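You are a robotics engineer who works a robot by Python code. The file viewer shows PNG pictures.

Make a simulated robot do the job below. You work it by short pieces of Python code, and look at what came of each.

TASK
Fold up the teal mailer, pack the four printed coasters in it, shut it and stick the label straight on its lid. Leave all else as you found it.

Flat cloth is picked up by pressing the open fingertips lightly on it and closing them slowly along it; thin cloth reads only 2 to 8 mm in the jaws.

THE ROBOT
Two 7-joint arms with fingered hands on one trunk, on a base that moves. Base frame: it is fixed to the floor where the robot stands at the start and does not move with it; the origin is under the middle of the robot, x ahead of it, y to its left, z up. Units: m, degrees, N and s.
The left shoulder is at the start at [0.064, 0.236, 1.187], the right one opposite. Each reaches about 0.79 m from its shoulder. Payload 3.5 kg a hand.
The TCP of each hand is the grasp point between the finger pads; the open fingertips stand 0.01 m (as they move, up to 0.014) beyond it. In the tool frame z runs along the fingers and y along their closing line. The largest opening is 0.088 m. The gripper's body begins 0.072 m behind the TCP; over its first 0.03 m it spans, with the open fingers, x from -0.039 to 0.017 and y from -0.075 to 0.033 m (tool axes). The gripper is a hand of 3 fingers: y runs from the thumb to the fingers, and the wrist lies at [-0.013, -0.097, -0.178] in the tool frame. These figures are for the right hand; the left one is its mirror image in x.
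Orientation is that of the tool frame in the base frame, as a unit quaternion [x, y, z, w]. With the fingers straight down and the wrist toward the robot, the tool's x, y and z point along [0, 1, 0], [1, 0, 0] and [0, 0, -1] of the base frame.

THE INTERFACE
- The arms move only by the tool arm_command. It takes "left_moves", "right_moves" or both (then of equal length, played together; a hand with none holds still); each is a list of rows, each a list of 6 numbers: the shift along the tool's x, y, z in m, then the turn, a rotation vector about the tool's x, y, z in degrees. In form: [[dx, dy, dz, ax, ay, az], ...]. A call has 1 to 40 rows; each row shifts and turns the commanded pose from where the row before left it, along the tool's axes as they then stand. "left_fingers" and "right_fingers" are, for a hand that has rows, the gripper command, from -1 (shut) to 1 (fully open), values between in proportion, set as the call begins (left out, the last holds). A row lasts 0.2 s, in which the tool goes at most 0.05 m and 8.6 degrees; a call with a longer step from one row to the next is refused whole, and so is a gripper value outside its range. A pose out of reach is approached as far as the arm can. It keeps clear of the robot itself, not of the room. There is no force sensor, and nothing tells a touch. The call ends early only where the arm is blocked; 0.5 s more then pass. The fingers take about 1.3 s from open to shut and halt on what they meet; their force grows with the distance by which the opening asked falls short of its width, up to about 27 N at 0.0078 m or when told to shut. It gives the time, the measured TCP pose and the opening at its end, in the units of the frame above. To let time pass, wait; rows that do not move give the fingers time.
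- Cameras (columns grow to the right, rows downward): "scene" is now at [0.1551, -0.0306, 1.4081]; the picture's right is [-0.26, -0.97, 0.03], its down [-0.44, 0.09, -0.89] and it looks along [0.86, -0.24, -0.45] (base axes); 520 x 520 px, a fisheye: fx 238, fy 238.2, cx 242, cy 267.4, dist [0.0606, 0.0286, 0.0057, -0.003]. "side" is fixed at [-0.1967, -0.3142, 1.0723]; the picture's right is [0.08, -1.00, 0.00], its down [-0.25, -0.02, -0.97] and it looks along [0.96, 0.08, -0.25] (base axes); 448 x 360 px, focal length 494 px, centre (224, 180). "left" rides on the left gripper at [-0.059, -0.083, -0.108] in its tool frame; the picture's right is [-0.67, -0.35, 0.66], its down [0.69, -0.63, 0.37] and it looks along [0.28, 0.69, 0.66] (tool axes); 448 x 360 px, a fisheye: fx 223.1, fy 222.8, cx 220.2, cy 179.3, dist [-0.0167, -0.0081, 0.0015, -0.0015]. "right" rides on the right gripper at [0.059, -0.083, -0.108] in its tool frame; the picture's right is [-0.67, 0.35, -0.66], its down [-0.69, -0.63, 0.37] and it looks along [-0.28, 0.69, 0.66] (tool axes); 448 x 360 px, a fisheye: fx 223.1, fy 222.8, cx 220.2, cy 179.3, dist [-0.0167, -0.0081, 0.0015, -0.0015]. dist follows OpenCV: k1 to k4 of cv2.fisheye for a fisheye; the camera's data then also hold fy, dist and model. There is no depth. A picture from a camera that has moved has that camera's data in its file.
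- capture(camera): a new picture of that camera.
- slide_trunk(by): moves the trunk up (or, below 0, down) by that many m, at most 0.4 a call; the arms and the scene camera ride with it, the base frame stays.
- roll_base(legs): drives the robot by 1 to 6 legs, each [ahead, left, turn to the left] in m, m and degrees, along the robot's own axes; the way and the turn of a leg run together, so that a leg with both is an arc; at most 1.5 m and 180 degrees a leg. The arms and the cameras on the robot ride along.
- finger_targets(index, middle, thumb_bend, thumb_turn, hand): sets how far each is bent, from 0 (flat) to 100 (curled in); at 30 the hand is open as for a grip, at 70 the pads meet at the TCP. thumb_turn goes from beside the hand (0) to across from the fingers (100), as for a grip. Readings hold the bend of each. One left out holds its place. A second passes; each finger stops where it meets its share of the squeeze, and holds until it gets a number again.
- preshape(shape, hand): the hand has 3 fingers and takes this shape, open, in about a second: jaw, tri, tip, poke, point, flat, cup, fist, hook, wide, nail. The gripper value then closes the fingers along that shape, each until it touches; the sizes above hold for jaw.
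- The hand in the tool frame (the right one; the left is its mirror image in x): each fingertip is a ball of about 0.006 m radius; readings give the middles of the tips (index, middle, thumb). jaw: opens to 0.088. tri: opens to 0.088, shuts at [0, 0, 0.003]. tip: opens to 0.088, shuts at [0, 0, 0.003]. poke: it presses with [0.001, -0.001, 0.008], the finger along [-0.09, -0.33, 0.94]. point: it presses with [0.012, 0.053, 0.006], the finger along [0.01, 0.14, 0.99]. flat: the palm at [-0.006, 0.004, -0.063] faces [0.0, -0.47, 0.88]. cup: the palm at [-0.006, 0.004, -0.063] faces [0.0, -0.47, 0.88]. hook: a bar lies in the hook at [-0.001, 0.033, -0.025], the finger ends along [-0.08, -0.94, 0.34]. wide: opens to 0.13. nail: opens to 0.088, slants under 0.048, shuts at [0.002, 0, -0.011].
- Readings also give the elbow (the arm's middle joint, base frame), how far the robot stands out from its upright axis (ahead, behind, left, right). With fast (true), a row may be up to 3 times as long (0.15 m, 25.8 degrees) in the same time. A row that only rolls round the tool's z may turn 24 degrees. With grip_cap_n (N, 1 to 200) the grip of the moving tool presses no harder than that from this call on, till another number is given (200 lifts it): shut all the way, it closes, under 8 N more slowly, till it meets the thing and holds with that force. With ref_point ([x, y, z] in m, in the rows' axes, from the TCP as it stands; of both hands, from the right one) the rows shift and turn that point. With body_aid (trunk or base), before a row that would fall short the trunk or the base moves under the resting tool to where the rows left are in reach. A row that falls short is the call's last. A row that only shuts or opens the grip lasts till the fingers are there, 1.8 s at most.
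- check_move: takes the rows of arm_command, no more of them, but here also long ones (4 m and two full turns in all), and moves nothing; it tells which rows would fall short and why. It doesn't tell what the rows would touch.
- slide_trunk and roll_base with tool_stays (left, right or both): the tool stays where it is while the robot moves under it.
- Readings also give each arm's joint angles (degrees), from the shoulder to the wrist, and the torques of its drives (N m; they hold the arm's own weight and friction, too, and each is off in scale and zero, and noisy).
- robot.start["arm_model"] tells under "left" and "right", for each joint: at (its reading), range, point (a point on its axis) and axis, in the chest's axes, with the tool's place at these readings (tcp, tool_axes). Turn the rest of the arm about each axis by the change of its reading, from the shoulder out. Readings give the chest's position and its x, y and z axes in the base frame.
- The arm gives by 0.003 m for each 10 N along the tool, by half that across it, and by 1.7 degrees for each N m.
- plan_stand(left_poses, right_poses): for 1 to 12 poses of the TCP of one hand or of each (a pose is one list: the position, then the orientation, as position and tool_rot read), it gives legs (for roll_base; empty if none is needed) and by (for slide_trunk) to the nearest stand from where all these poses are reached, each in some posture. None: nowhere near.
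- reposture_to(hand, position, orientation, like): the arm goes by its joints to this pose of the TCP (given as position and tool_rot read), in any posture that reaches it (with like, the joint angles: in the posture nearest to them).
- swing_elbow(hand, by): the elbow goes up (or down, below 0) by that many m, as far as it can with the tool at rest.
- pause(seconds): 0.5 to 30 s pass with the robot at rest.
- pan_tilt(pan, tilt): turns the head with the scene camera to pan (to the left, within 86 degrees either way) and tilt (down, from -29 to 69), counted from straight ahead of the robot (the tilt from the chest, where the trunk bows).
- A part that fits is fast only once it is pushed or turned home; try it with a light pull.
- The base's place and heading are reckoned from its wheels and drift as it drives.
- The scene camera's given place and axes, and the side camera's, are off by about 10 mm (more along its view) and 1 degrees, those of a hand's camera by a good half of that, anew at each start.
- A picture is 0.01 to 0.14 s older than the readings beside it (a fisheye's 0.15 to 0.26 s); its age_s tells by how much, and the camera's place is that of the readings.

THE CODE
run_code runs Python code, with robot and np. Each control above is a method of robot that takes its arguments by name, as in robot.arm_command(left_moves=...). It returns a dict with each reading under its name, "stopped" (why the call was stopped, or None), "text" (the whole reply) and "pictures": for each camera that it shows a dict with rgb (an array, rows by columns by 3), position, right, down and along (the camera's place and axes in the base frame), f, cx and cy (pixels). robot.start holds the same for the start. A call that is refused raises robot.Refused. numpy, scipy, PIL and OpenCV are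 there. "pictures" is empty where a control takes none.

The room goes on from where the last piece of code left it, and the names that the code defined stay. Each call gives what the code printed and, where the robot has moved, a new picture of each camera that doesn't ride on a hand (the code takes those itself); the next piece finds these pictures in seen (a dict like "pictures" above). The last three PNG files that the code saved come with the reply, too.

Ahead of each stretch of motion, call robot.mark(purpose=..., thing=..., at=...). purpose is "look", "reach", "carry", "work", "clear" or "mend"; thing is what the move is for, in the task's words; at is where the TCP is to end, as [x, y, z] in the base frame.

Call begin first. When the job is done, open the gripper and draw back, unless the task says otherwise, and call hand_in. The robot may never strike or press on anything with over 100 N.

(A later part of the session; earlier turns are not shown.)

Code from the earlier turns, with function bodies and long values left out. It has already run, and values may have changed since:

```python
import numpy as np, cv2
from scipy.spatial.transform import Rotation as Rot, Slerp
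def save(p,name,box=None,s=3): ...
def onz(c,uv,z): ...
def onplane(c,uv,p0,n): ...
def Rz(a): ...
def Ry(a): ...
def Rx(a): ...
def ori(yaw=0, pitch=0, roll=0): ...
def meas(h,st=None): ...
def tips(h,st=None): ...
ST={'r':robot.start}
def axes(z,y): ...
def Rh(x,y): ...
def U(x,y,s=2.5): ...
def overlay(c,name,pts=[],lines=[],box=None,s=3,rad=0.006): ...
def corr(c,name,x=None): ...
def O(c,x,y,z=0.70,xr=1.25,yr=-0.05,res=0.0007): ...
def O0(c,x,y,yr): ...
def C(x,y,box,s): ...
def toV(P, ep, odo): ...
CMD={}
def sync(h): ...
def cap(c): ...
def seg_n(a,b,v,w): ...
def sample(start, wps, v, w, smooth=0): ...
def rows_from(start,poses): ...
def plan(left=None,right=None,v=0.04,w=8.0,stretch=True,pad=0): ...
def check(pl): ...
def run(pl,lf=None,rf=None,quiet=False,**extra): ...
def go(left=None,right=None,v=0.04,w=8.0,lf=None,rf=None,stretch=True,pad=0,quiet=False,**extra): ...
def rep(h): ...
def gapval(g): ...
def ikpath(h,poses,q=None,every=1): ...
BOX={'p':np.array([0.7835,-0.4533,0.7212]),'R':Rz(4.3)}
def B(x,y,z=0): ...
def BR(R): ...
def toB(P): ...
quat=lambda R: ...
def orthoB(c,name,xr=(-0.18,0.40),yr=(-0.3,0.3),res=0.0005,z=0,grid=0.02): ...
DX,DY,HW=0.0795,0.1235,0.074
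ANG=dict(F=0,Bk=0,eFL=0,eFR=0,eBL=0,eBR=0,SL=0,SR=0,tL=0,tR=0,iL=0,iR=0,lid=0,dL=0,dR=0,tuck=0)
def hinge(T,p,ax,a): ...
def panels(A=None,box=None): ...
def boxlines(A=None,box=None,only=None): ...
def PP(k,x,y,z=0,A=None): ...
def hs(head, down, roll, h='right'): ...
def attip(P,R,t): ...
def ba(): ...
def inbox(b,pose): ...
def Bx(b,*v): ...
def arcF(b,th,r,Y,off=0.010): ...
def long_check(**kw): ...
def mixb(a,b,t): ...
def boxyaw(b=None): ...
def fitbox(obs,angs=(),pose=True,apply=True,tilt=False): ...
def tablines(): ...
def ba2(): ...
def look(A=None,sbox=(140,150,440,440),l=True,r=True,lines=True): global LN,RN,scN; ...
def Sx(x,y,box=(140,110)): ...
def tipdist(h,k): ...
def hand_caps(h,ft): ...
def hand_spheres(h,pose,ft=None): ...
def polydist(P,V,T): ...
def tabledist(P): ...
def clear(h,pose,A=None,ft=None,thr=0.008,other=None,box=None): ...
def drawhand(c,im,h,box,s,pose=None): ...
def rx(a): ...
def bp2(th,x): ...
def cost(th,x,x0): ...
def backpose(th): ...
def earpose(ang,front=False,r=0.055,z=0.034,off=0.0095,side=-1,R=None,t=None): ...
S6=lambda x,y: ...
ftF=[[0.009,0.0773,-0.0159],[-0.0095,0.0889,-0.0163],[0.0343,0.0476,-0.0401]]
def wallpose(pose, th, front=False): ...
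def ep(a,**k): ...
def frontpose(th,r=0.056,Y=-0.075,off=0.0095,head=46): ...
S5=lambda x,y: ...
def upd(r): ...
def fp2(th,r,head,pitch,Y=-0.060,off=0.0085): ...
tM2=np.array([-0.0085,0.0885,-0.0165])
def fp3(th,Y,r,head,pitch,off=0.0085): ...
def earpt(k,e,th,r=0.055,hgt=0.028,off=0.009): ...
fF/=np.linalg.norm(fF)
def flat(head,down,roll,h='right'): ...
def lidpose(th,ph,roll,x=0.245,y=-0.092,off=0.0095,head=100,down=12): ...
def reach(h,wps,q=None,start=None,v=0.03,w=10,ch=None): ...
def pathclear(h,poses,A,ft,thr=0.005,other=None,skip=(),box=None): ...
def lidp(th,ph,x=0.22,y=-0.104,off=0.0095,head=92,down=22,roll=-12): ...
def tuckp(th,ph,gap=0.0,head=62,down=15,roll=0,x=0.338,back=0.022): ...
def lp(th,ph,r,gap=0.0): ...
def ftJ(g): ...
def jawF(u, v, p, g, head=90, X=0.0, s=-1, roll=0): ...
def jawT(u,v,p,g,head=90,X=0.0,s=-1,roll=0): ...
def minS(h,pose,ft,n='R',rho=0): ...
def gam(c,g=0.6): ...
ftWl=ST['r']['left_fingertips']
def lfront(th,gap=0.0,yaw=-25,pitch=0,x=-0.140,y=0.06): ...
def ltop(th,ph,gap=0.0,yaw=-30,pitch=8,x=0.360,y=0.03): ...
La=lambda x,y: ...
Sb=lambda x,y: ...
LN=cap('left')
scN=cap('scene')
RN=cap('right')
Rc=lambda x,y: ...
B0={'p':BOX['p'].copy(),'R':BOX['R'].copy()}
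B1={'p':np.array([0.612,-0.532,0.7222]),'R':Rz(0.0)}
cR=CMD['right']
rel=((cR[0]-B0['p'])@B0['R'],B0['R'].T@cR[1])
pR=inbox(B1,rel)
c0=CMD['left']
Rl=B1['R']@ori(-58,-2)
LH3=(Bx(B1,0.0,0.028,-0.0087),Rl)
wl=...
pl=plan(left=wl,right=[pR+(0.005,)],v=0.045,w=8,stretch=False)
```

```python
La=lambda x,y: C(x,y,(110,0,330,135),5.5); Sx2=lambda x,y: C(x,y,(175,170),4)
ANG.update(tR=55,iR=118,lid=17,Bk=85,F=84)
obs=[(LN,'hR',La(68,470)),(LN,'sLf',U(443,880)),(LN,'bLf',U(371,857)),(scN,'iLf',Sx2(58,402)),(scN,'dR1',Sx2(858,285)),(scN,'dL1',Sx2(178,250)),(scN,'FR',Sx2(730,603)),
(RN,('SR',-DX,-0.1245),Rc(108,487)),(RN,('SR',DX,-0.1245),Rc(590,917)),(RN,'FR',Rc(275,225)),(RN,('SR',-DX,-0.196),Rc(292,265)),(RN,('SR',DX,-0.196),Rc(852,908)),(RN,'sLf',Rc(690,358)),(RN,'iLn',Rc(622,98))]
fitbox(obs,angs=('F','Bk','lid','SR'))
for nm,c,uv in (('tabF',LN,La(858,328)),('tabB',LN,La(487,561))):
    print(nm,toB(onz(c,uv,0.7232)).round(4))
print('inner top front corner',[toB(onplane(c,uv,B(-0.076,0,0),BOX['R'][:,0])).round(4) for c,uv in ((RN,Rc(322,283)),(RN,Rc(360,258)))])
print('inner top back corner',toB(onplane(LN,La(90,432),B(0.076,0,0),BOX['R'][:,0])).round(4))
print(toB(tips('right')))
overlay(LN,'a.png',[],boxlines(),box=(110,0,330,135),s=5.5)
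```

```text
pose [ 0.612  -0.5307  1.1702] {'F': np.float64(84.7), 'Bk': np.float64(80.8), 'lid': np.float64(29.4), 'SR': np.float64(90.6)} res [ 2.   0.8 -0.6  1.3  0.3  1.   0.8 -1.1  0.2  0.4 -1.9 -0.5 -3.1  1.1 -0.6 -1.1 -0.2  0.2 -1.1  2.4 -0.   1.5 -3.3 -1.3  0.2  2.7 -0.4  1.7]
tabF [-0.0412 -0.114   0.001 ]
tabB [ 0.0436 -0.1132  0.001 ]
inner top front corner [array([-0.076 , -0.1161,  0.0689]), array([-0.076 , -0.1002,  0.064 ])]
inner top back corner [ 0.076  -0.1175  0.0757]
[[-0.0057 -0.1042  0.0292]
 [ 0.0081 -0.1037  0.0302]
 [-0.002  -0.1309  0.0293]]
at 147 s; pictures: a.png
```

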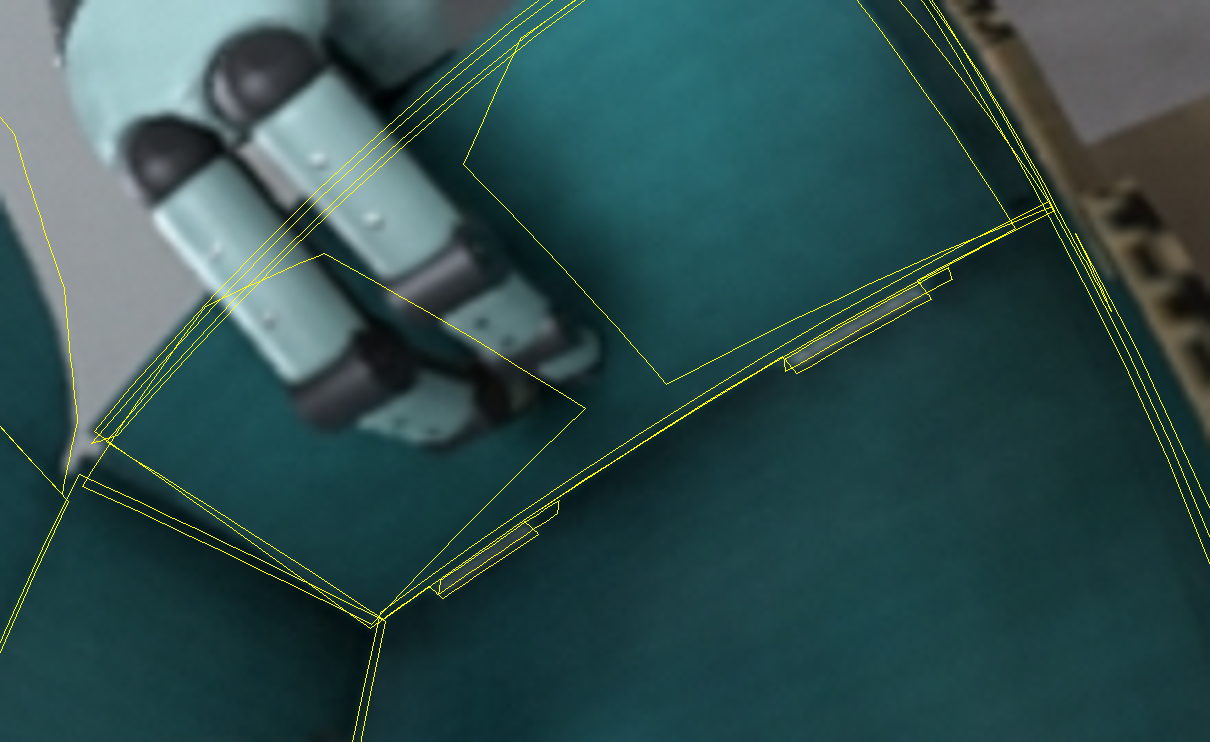

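```python
def rotabout(pose,P,axis,ang):
    Rm=Rot.from_rotvec(np.array(axis,float)*np.radians(ang)).as_matrix(); return (P+Rm@(pose[0]-P),Rm@pose[1])
pinR=CMD['right']; Pth=tips('right')[2]
p1=rotabout(pinR,Pth,BOX['R'][:,0],9); print((p1[1]@[0,1,0]).round(2))
robot.mark(purpose='work',thing='tabs of the right inner wall',at=[float(x) for x in p1[0]])
go(right=[p1],w=3,pad=2)
print(toB(tips('right')),ST['r']['right_fingertips'])
LN=cap('left'); RN=cap('right')
save(gam(LN,0.5),'a.png',(110,0,330,135),5.5)
save(gam(RN,0.5),'c.png',(70,20,340,310),3.5)
```

```text
[0.01 0.99 0.16]
right t=148.8 p [ 0.6131 -0.6491  0.7537] err mm [ 0.7 -2.1 -0.8] rot [-0.3 -0.2 -0.1] gap 0.0093 bend [71.0, 70.0, 64.0, 100.0] q [23, 55, -15, 108, 117, -82, -42]
[[-0.0087 -0.1114  0.0294]
 [ 0.0074 -0.1104  0.0321]
 [-0.0016 -0.1271  0.0284]] [[0.0079, 0.0064, 0.0023], [-0.0083, 0.0083, 0.0015], [0.0002, -0.0091, 0.0017]]
at 149 s; pictures: scene, side, a.png, c.png
```

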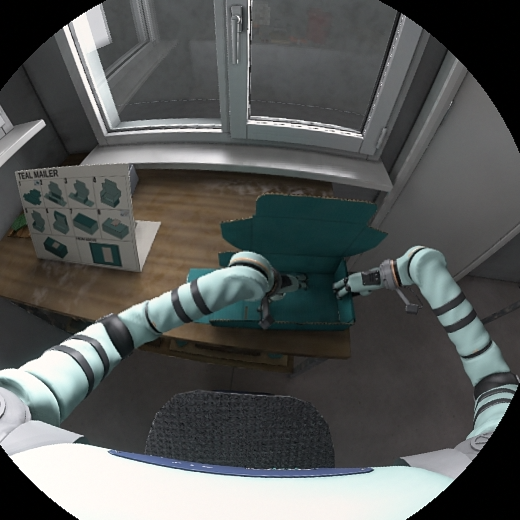

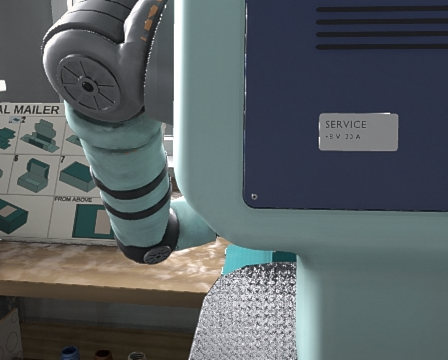

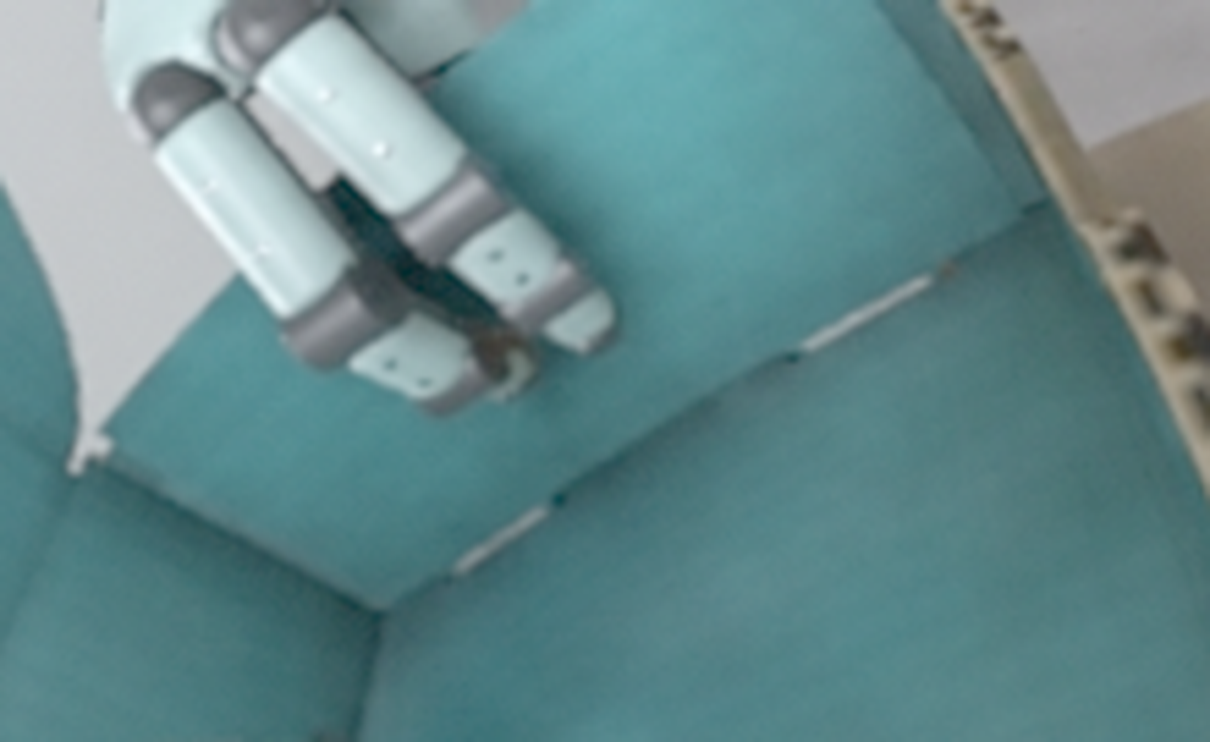

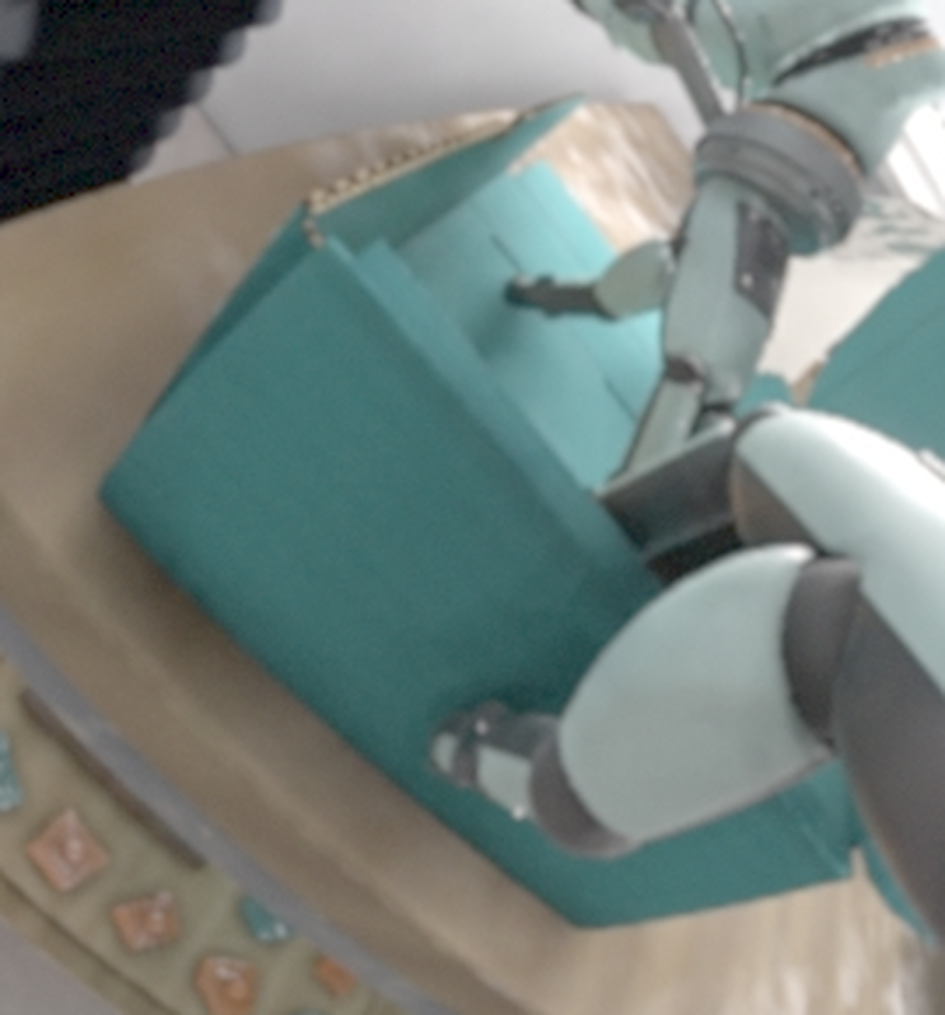

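```python
p2=(B(-0.001,-0.1198,0.0235),BR(ori(90,-7,-4)))
print(clear('right',p2,{'tR':70,'iR':110},None,0.006))
robot.mark(purpose='work',thing='tabs of the right inner wall',at=[float(x) for x in p2[0]])
go(right=[p2],w=4,v=0.003,pad=1)
print(toB(tips('right')),ST['r']['right_fingertips'])
LN=cap('left'); RN=cap('right')
save(gam(LN,0.5),'a.png',(110,0,330,135),5.5)
save(gam(RN,0.5),'c.png',(70,20,340,310),3.5)
```

```text
{'eFR:f': -1, 'eFR:th': 4, 'eBR:f': 2, 'eBR:th': 6, 'SR:f': 2, 'SR:th': -2, 'tR:palm': 3, 'iR:f': -5, 'iR:th': 5, 'iR:palm': 3, 'dR:wrist': 3}
right t=150.5 p [ 0.6133 -0.6497  0.7514] err mm [-0.1  0.8  5.7] rot [ 0.1 -0.4  0.2] gap 0.0095 bend [70.0, 71.0, 65.0, 100.0] q [32, 58, -25, 111, 108, -89, -28]
[[-0.0028 -0.1127  0.0258]
 [ 0.007  -0.1125  0.0278]
 [-0.0011 -0.1282  0.0286]] [[0.0019, 0.0067, 0.0025], [-0.008, 0.0066, 0.0012], [0.0002, -0.0091, 0.0017]]
at 150 s; pictures: scene, side, a.png, c.png
```

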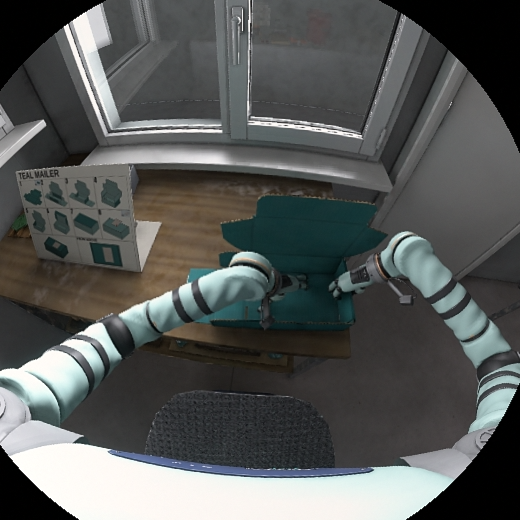

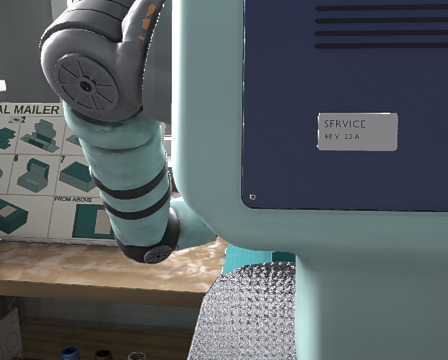

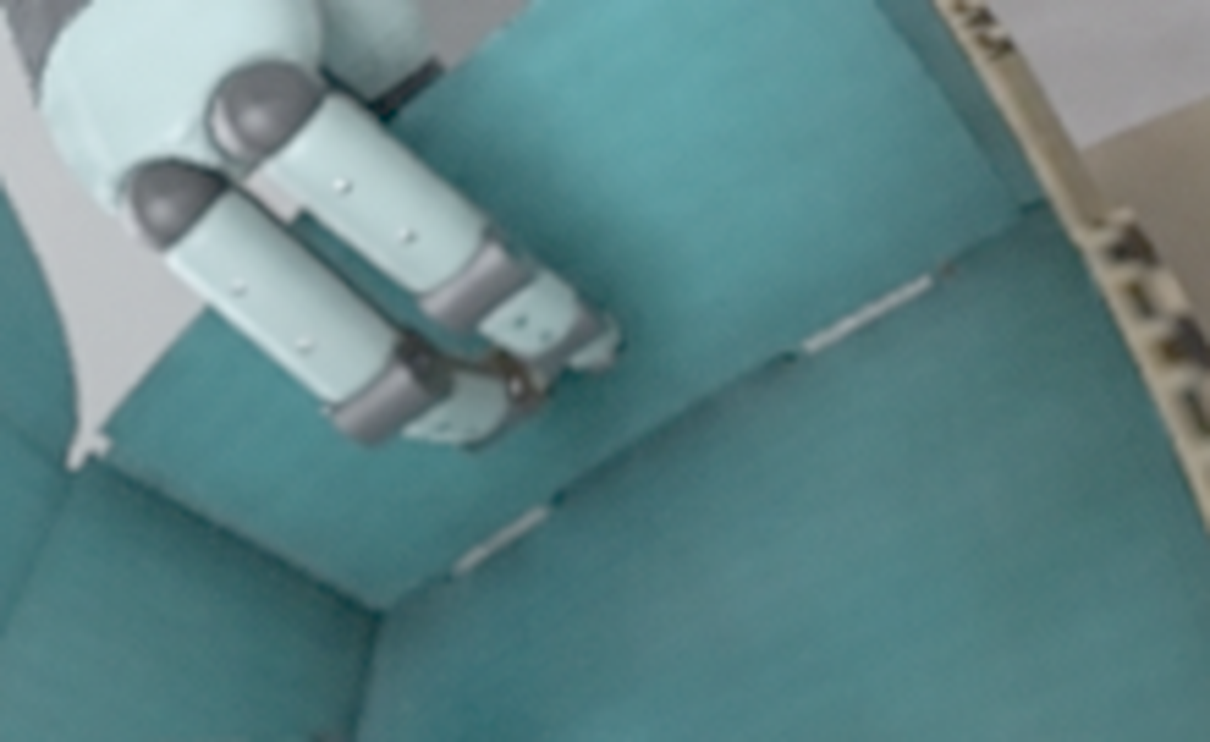

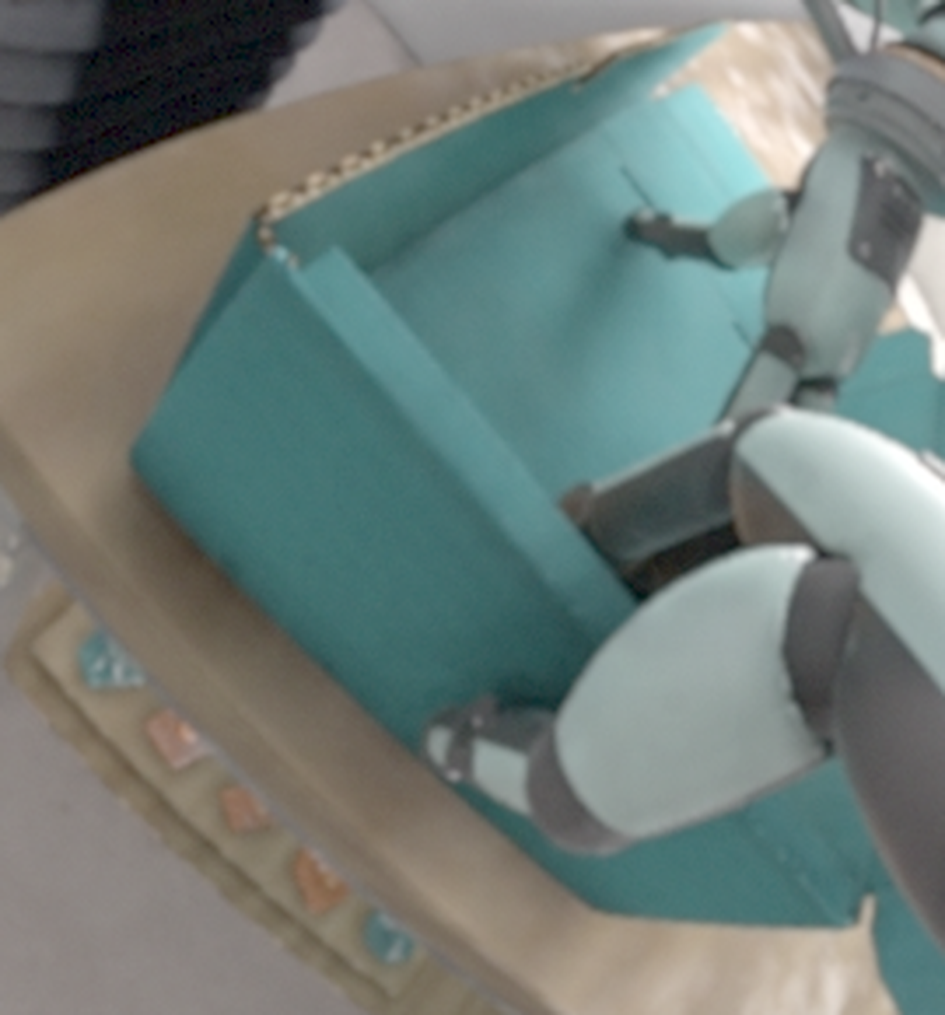

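```python
ANG.update(tR=75,iR=105,SR=90,eFR=90,eBR=90,F=84,Bk=83,lid=24)
scN=cap('scene')
print([onz(scN,uv,0.7192).round(3) for uv in ((141,271),(37,263),(160,222))])
CARD=np.array([(0.66,-0.115,0.72),(0.67,0.33,0.72),(0.84,0.33,0.97),(0.83,-0.115,0.97)])
overlay(scN,'a.png',[],boxlines()+[(CARD[i],CARD[(i+1)%4]) for i in range(4)],box=(0,140,440,400),s=2.8)
def carddist(h,pose,ft):
    P,r,K=hand_spheres(h,pose,ft); ex=CARD[1]-CARD[0]; ex/=np.linalg.norm(ex); n=np.cross(ex,CARD[3]-CARD[0]); n/=np.linalg.norm(n)
    return round(float((polydist(P,CARD,(np.stack([ex,np.cross(n,ex),n],1),CARD[0]))-r).min())*1e3)
mir=np.array([-1,1,1]); ftFl=(np.array(ftF)*mir).tolist(); tM2l=tM2*mir
def leftear(k,e,head,down,roll=0,r=0.056,hgt=0.03,off=0.009):
    P,A=earpt(k,e,ANG['F' if k[1]=='F' else 'Bk'],r=r,hgt=hgt,off=off)
    return attip(P,BR(flat(head,down,roll,'left')),tM2l),A
KB=[(-9,-72,20,0.060,0.021),(15,-72,20,0.058,0.014),(45,-72,20,0.056,0.009),(90,-72,20,0.056,0.009),(130,-70,22,0.056,0.009),(150,-68,24,0.056,0.009),(165,-66,25,0.056,0.009)]
KF=[(-5,-58,19,0.056,0.009),(30,-60,25,0.056,0.009),(60,-66,30,0.056,0.009),(90,-78,35,0.056,0.009),(120,-92,42,0.056,0.009),(145,-104,46,0.056,0.009),(165,-112,48,0.056,0.009)]
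for k,KK,A0 in (('eBL',KB,{}),('eFL',KF,{'eBL':85})):
    ps=[]
    for e,hd,dn,r_,off in KK:
        p,A=leftear(k,e,hd,dn,r=r_,off=off); ps.append(p)
        print(k,e,toB(p[0]+p[1]@tM2l).round(3),clear('left',p,{**A0,**A},ftFl,0.008,other=(meas('right'),None)),'card',carddist('left',p,ftFl))
    e,m,Q=reach('left',ps); print(e,m,Q[-1].round())
```

```text
[array([ 0.664, -0.113,  0.719]), array([0.665, 0.302, 0.719]), array([ 0.849, -0.12 ,  0.719])]
eBL -9 [0.112 0.177 0.025] {'eBL:f': -7} card 49
eBL 15 [0.08  0.18  0.029] {'eBL:f': -2} card 72
eBL 45 [0.049 0.166 0.033] {'eBL:f': -5} card 104
eBL 90 [0.028 0.128 0.035] {'eBL:f': 0} card 139
eBL 130 [0.036 0.09  0.034] {'eBL:f': -1} card 166
eBL 150 [0.049 0.076 0.033] {'eBL:f': -1} card 178
eBL 165 [0.061 0.068 0.031] {'eBL:f': -1} card 183
3.000209143182219e-05 29.65015899871557 [ 43.  36. -44. 109.  71. -73.  15.]
eFL -5 [-0.095  0.176  0.027] {'eFL:f': -1} card 242
eFL 30 [-0.061  0.173  0.031] {'eFL:f': -1} card 220
eFL 60 [-0.038  0.155  0.033] {'eFL:f': 0} card 206
eFL 90 [-0.027  0.128  0.034] {'eFL:f': 0} card 196
eFL 120 [-0.031  0.099  0.034] {'eFL:f': 0} card 212
eFL 145 [-0.044  0.079  0.033] {'F:th': 1, 'eFL:f': -3, 'eFL:th': -1} card 237
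eFL 165 [-0.061  0.068  0.031] {'F:f': 3, 'F:th': -6, 'eFL:f': -7, 'eFL:th': -7} card 257
5.8819581469381854e-05 2.981091280621399 [ 68.  37. -63. 109. 103. -96.  -2.]
at 150 s; pictures: a.png
```

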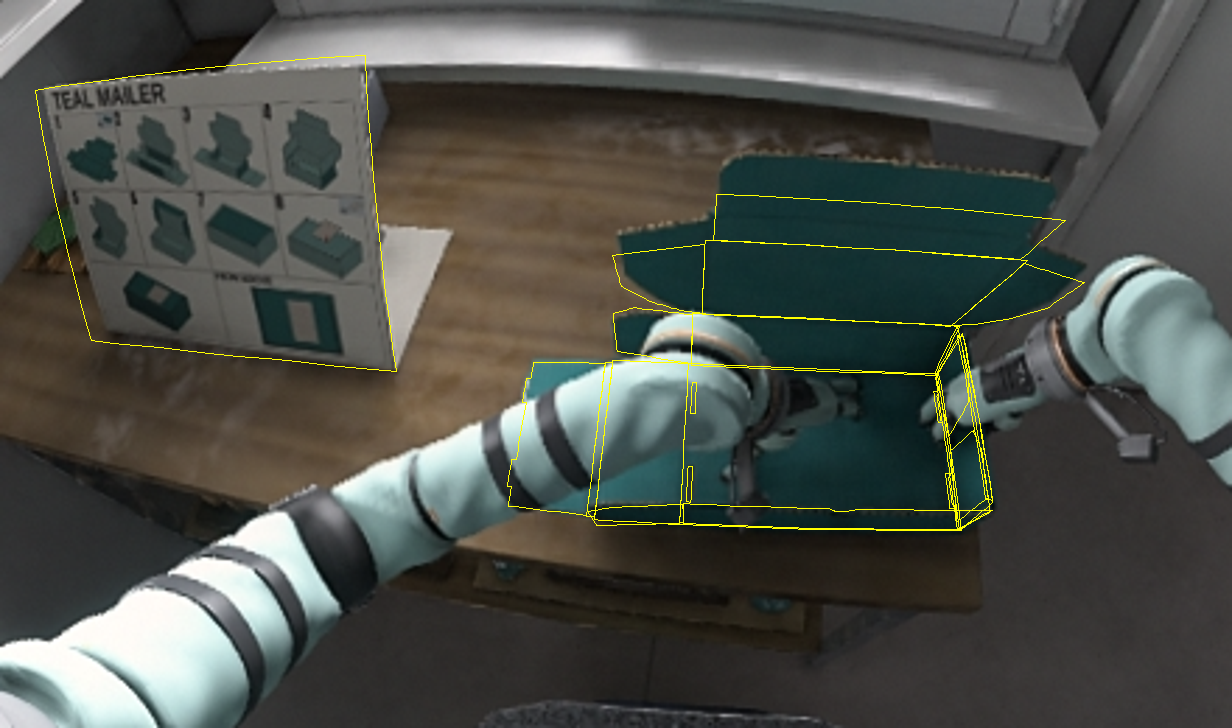

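```python
qs=np.array([60,35,-60,110,100,-90,0.])
for hd in (-85,-95,-105,-118):
    for dn in (35,50,62):
        s=''
        for ro in (0,25,50):
            p,A=leftear('eFL',163,hd,dn,ro)
            c=clear('left',p,{'eBL':85,**A},ftFl,0.004); w=min(c.values()); wk=min(c,key=c.get)
            e,m,Q=reach('left',[p],q=qs,v=0.05,w=15)
            s+=' | %2d: %3d %-7s %s'%(ro,w,wk,'%3d'%m if e<0.003 else '  x')
        print(hd,dn,s)
for hd in (-50,-60,-70):
    print(hd,[(dn,round(reach('left',[leftear('eFL',-5,hd,dn,off=0.02)[0]],q=qs,v=0.05,w=15)[1]),clear('left',leftear('eFL',-5,hd,dn,off=0.02)[0],None,ftFl,0.006)) for dn in (8,14,20)])
```

```text
-85 35  |  0:  -8 eFL:f    20 | 25:  -8 eFL:f    25 | 50:  -8 eFL:f    29
-85 50  |  0:  -8 eFL:f    23 | 25:  -8 eFL:f    27 | 50:  -8 eFL:f    30
-85 62  |  0:  -7 eFL:f    29 | 25:  -6 eFL:f    31 | 50:  -8 eFL:f    33
-95 35  |  0:  -7 eFL:f    26 | 25:  -8 eFL:f    31 | 50:  -7 eFL:f    35
-95 50  |  0:  -8 eFL:f    27 | 25:  -8 eFL:f    32 | 50:  -8 eFL:f    34
-95 62  |  0:  -8 eFL:f    31 | 25:  -8 eFL:f    33 | 50:  -8 eFL:f    34
-105 35  |  0:  -6 eFL:f    33 | 25:  -6 eFL:f    36 | 50:  -7 eFL:f    36
-105 50  |  0:  -7 eFL:f    31 | 25:  -7 eFL:f    35 | 50:  -7 eFL:f    35
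-105 62  |  0:  -7 eFL:f    33 | 25:  -8 eFL:f    34 | 50:  -9 tuck:wrist  35
-118 35  |  0:  -4 eFL:f    37 | 25: -20 dL:wrist  40 | 50: -26 dL:wrist  27
-118 50  |  0:  -6 eFL:th   36 | 25:  -6 eFL:f    38 | 50: -19 dL:wrist  32
-118 62  |  0:  -6 F:th     35 | 25: -18 tuck:wrist  37 | 50: -30 tuck:wrist  33
-50 [(8, 6, {}), (14, 2, {}), (20, 0, {})]
-60 [(8, 9, {}), (14, 5, {}), (20, 2, {})]
-70 [(8, 14, {}), (14, 10, {}), (20, 6, {})]
at 150 s; pictures: none, as the robot has not moved
```

```python
def pdist(h,pose,k,A,ft,box=None):
    P,r,K=hand_spheres(h,pose,ft); V,T=panels(A,box); q=(P-T[k][1])@T[k][0]
    return float((polydist(P,V[k],T[k])-r).min())
def touch(h,pose,k,A,ft,d=None,gap=0.0,back=0.05):
    n=-panels(A)[1][k][0][:,2] if d is None else np.array(d)
    for s in np.arange(back,-0.03,-0.0005):
        if pdist(h,(pose[0]+n*s,pose[1]),k,A,ft)<=gap: return (pose[0]+n*s,pose[1])
    return pose
KB=[(-9,-74,20,0,0.058),(15,-74,20,0,0.058),(45,-73,20,0,0.056),(70,-72,20,0,0.056),(95,-72,20,0,0.056),(120,-71,21,0,0.056),(145,-69,23,0,0.056),(164,-66,25,0,0.056)]
KF=[(-5,-68,12,0,0.056),(30,-68,18,0,0.056),(60,-72,25,4,0.056),(90,-80,30,10,0.056),(120,-92,35,16,0.056),(145,-101,38,22,0.058),(164,-105,40,25,0.060)]
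EB=[];EF=[]
for k,KK,A0,out in (('eBL',KB,{},EB),('eFL',KF,{'eBL':85},EF)):
    for e,hd,dn,ro,r_ in KK:
        p,A=leftear(k,e,hd,dn,ro,r=r_); p=touch('left',p,k,{**A0,**A},ftFl); out.append(p)
        print(k,e,toB(p[0]+p[1]@tM2l).round(3),clear('left',p,{**A0,**A},ftFl,0.008,other=(meas('right'),None)),'card',carddist('left',p,ftFl))
    e,m,Q=reach('left',out,q=qs); print(e,m,Q[-1].round())
c0=CMD['left']
pS=attip(B(0.085,0.215,0.075),BR(flat(-72,24,0,'left')),tM2l)
wl=[(c0[0]+[0,0,0.025],c0[1],0.025),(B(-0.015,0.07,0.10),c0[1]),(B(-0.01,0.19,0.10),BR(ori(-66,2))),pS]
pl=plan(left=wl,v=0.045); print(len(pl['left']),pathclear('left',pl['left'][1:],None,ftWl,0.015,other=(meas('right'),None)),clear('left',pS,None,ftFl,0.02),carddist('left',pS,ftFl),reach('left',wl)[:2])
```

```text
eBL -9 [0.149 0.169 0.02 ] {'eBL:th': -1} card 22
eBL 15 [0.092 0.183 0.027] {'eBL:f': 0} card 56
eBL 45 [0.056 0.172 0.032] {'eBL:f': 0} card 93
eBL 70 [0.034 0.148 0.035] {'eBL:f': 0} card 124
eBL 95 [0.027 0.123 0.035] {'eBL:f': 0} card 142
eBL 120 [0.031 0.099 0.035] {'eBL:f': 0} card 159
eBL 145 [0.045 0.079 0.033] {'eBL:f': 0} card 173
eBL 164 [0.06  0.069 0.031] {'eBL:f': 0} card 184
5.091687221824199e-05 29.435000319130992 [ 43.  36. -45. 109.  71. -72.  15.]
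eFL -5 [-0.096  0.176  0.027] {'eFL:f': 0} card 208
eFL 30 [-0.062  0.173  0.031] {'eFL:f': 0} card 191
eFL 60 [-0.038  0.155  0.033] {'eFL:f': 0} card 182
eFL 90 [-0.027  0.128  0.034] {'eFL:f': 0} card 173
eFL 120 [-0.03   0.1    0.034] {'eFL:f': 0} card 178
eFL 145 [-0.038  0.081  0.033] {'eFL:f': 0, 'eFL:th': 4} card 191
eFL 164 [-0.048  0.068  0.032] {'F:th': 3, 'eFL:f': 0, 'eFL:th': 1, 'dL:wrist': 3} card 209
0.00017057082678410113 10.973645083270043 [ 63.  39. -59. 104. 114. -92.  13.]
9 {} {} 85 (np.float64(2.154582363423728e-05), np.float64(18.99480702924427))
at 150 s; pictures: none, as the robot has not moved
```

```python
robot.mark(purpose='reach',thing='back left ear of the teal mailer',at=[float(x) for x in pS[0]])
run(pl)
upd(robot.preshape(shape='flat',hand='left'))
look(sbox=(150,170,440,380))
```

```text
left t=153.5 p [ 0.6542 -0.2349  0.7758] err mm [-1.7 -0.4  1.4] rot [ 0.3  0.  -0.2] gap 0.1202 bend [18.0, 19.0, 0.0, 100.0] q [32, 44, -15, 108, 101, -90, -10]
at 154 s; pictures: scene, side, a.png, b.png, c.png
```

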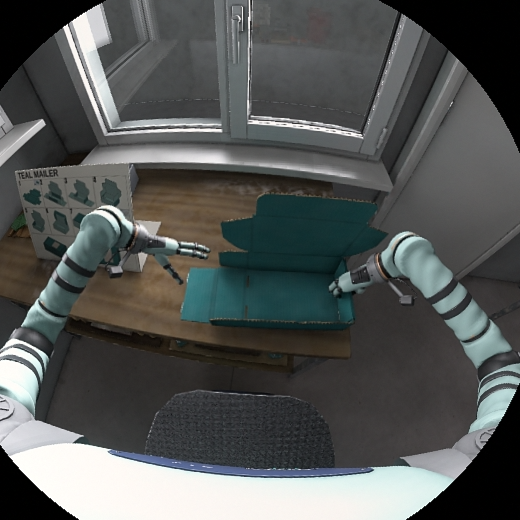

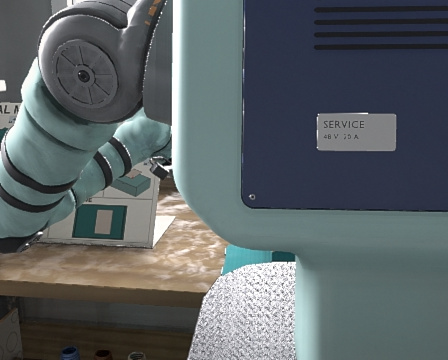

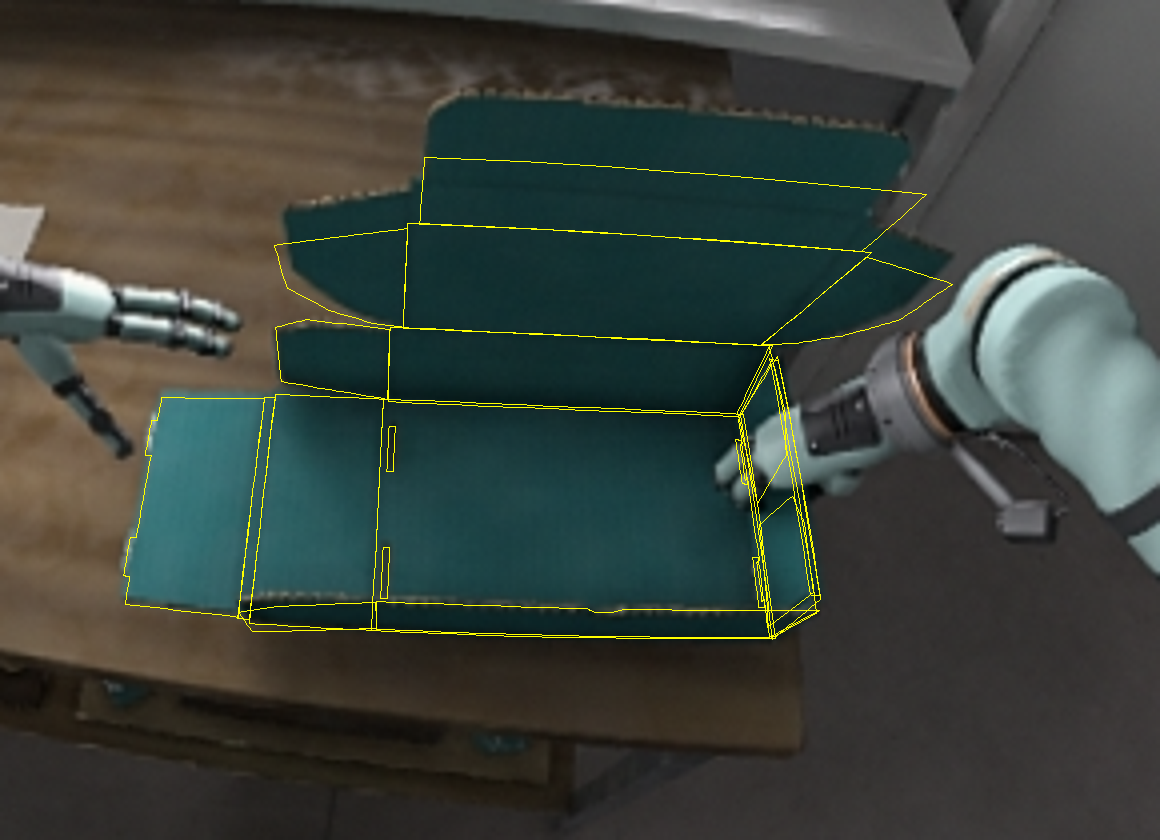

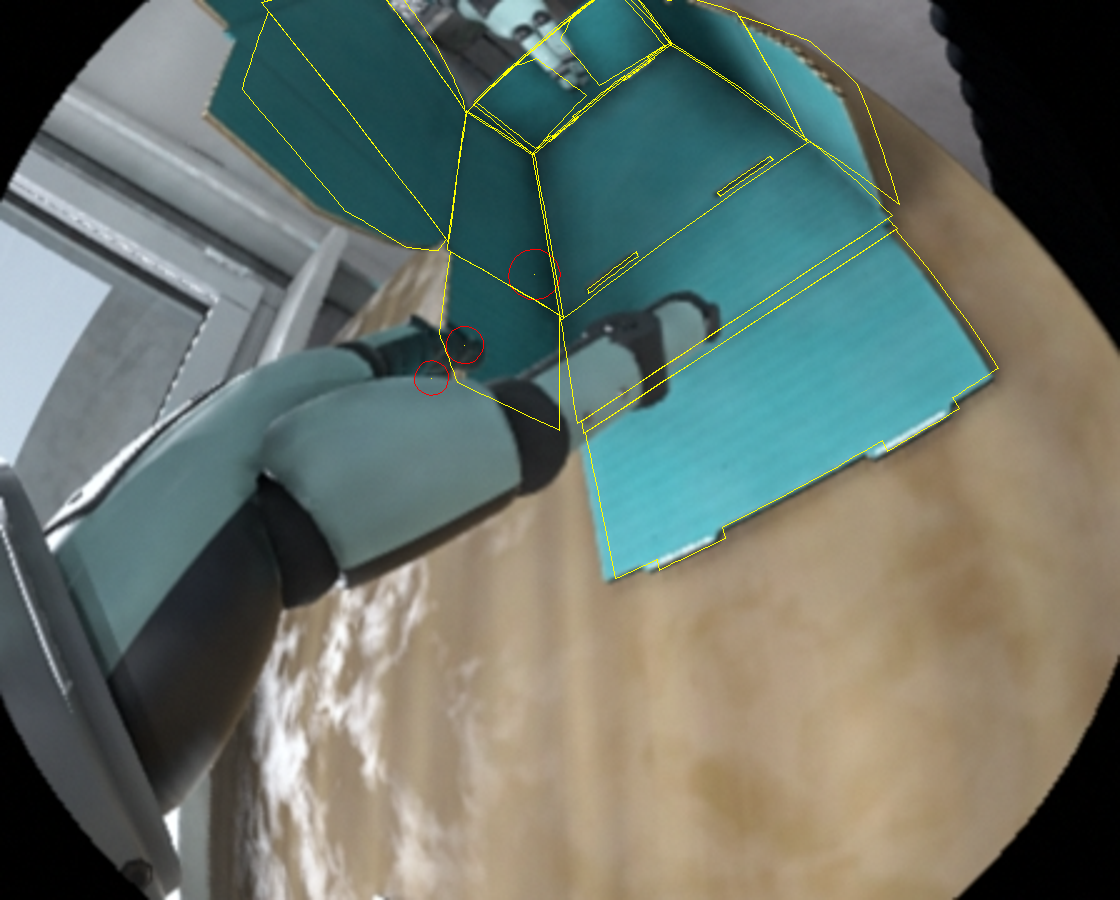

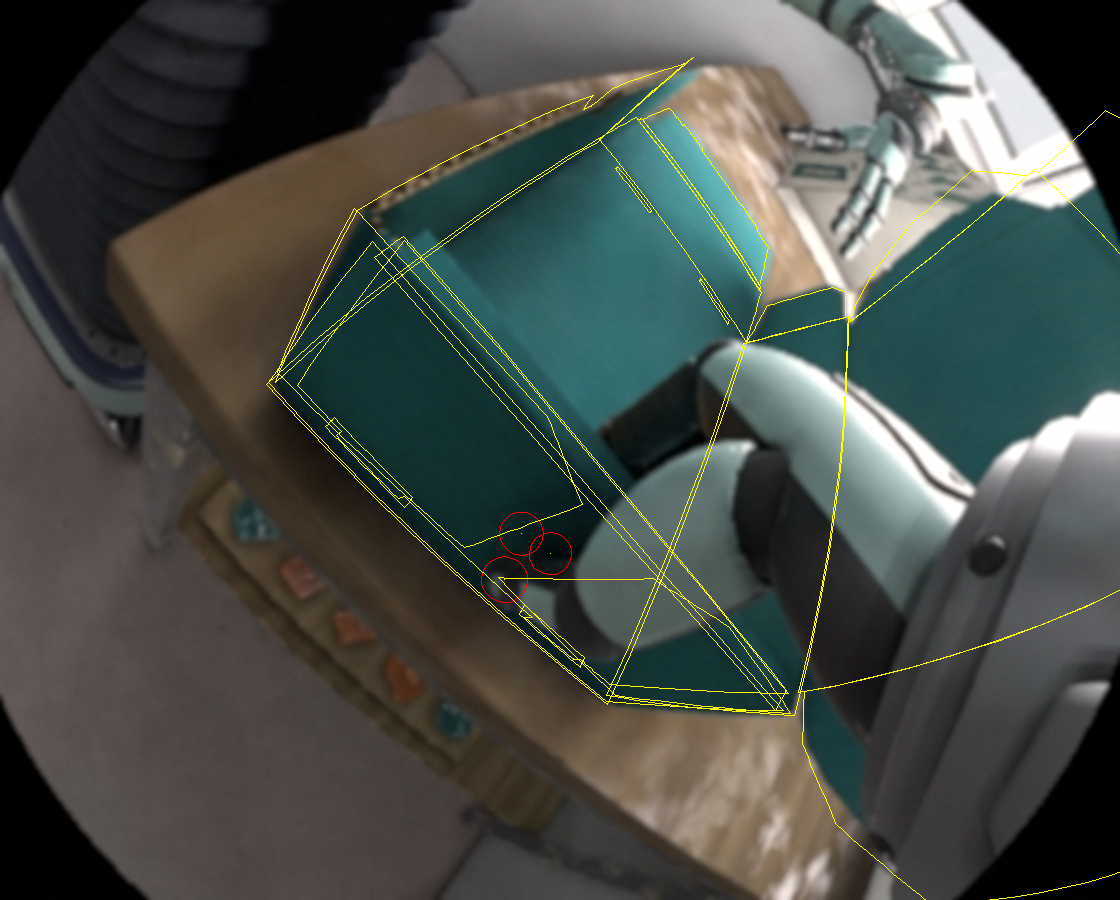

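```python
Sy=lambda x,y: C(x,y,(150,170),4)
obs=[(LN,'iLf',U(607,580)),(LN,'iLn',U(993,376)),(LN,'sLf',U(613,272)),(LN,'sLn',U(745,177)),(LN,'dL1',U(207,115)),(LN,'hL',U(448,252)),(LN,'eLnb',U(882,207)),(LN,'hR',U(467,112)),
(scN,'iLf',Sy(163,389)),(scN,'iLn',Sy(127,602)),(scN,'dL1',Sy(284,210)),(scN,'dR1',Sy(952,255)),(scN,'eLfb',Sy(281,380)),(scN,'eLn',Sy(240,600)),(scN,'notch',Sy(605,607)),
(RN,('SR',-DX,-0.1245),U(272,388)),(RN,('SR',DX,-0.1245),U(606,700)),(RN,'FR',U(372,213))]
fitbox(obs,angs=('F','Bk','lid','eFL','eBL'))
def mkears():
    EB=[];EF=[]
    for k,KK,A0,out in (('eBL',KB[1:],{},EB),('eFL',KF,{'eBL':85},EF)):
        for e,hd,dn,ro,r_ in KK:
            p,A=leftear(k,e,hd,dn,ro,r=r_); out.append(touch('left',p,k,{**A0,**A},ftFl,back=0.018))
    return EB,EF
EB,EF=mkears()
Re=BR(flat(-74,20,0,'left')); e0=attip(B(0.124,0.178,0.026),Re,tM2l); e00=(e0[0]-Re@fF*0.03+[0,0,0.004],Re)
pl=plan(left=[e00,e0],v=0.015); print(pathclear('left',pl['left'],None,ftFl,0.015),carddist('left',e00,ftFl),carddist('left',e0,ftFl))
print([toB(p[0]+p[1]@tM2l).round(3).tolist() for p in EB])
```

```text
pose [ 0.6126 -0.5305  0.7076] {'F': np.float64(85.8), 'Bk': np.float64(82.1), 'lid': np.float64(19.0), 'eFL': np.float64(-1.2), 'eBL': np.float64(-8.0)} res [ 1.   0.3 -0.1 -0.6 -1.2  0.9 -0.8  0.5 -3.9 -3.9 -1.8  0.4  1.7  2.7 -0.4 -0.4  0.1  1.3 -0.5 -0.6 -1.9 -0.4  1.4 -0.2  0.3  0.1 -0.1 -0.8 -1.1
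  0.3 -0.5 -3.6  0.7  0.8 -1.6  1.1]
{'eBL:f': (-1, 5)} 33 33
[[0.092, 0.183, 0.027], [0.056, 0.172, 0.032], [0.034, 0.148, 0.035], [0.028, 0.123, 0.036], [0.032, 0.099, 0.036], [0.045, 0.079, 0.034], [0.061, 0.069, 0.032]]
at 154 s; pictures: none, as the robot has not moved
```

```python
e0=attip(B(0.130,0.178,0.026),Re,tM2l); e00=(e0[0]-Re@fF*0.03+[0,0,0.004],Re)
robot.mark(purpose='work',thing='back left ear of the teal mailer',at=[float(x) for x in EB[-1][0]])
Rf=EF[0][1]
back=[EB[5]+(0.02,),EB[4]+(0.025,),EB[3]+(0.03,),attip(B(0.012,0.17,0.038),BR(flat(-72,18,0,'left')),tM2l)+(0.04,),attip(B(-0.05,0.213,0.034),BR(flat(-70,14,0,'left')),tM2l)+(0.04,),attip(B(-0.108,0.212,0.03),Rf,tM2l)+(0.04,),attip(B(-0.106,0.18,0.028),Rf,tM2l)+(0.025,)]
f,T=sample(EB[3],back[3:],0.01,3); print(pathclear('left',[f(t) for t in np.linspace(0,T,25)],{'eBL':85},ftFl,0.01),reach('left',[e00,e0]+EB+back)[:2])
go(left=[e00+(0.03,),e0+(0.02,)]+[p+(0.016,) for p in EB[:-1]]+[EB[-1]+(0.01,)]+back,w=7)
ANG.update(eBL=85)
look(sbox=(150,170,440,380))
```

```text
{'eBL:f': (-6, 0)} (np.float64(0.0001949234532232692), np.float64(10.417428530220064))
left t=160.2 p [ 0.4627 -0.2796  0.7052] err mm [-2.8  1.3 -4.6] rot [-0.1  0.1 -0. ] gap 0.0809 bend [1.0, 1.0, 70.0, 0.0] q [-12, 31, -11, 134, 81, -72, -29]
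at 160 s; pictures: scene, side, a.png, b.png, c.png
```

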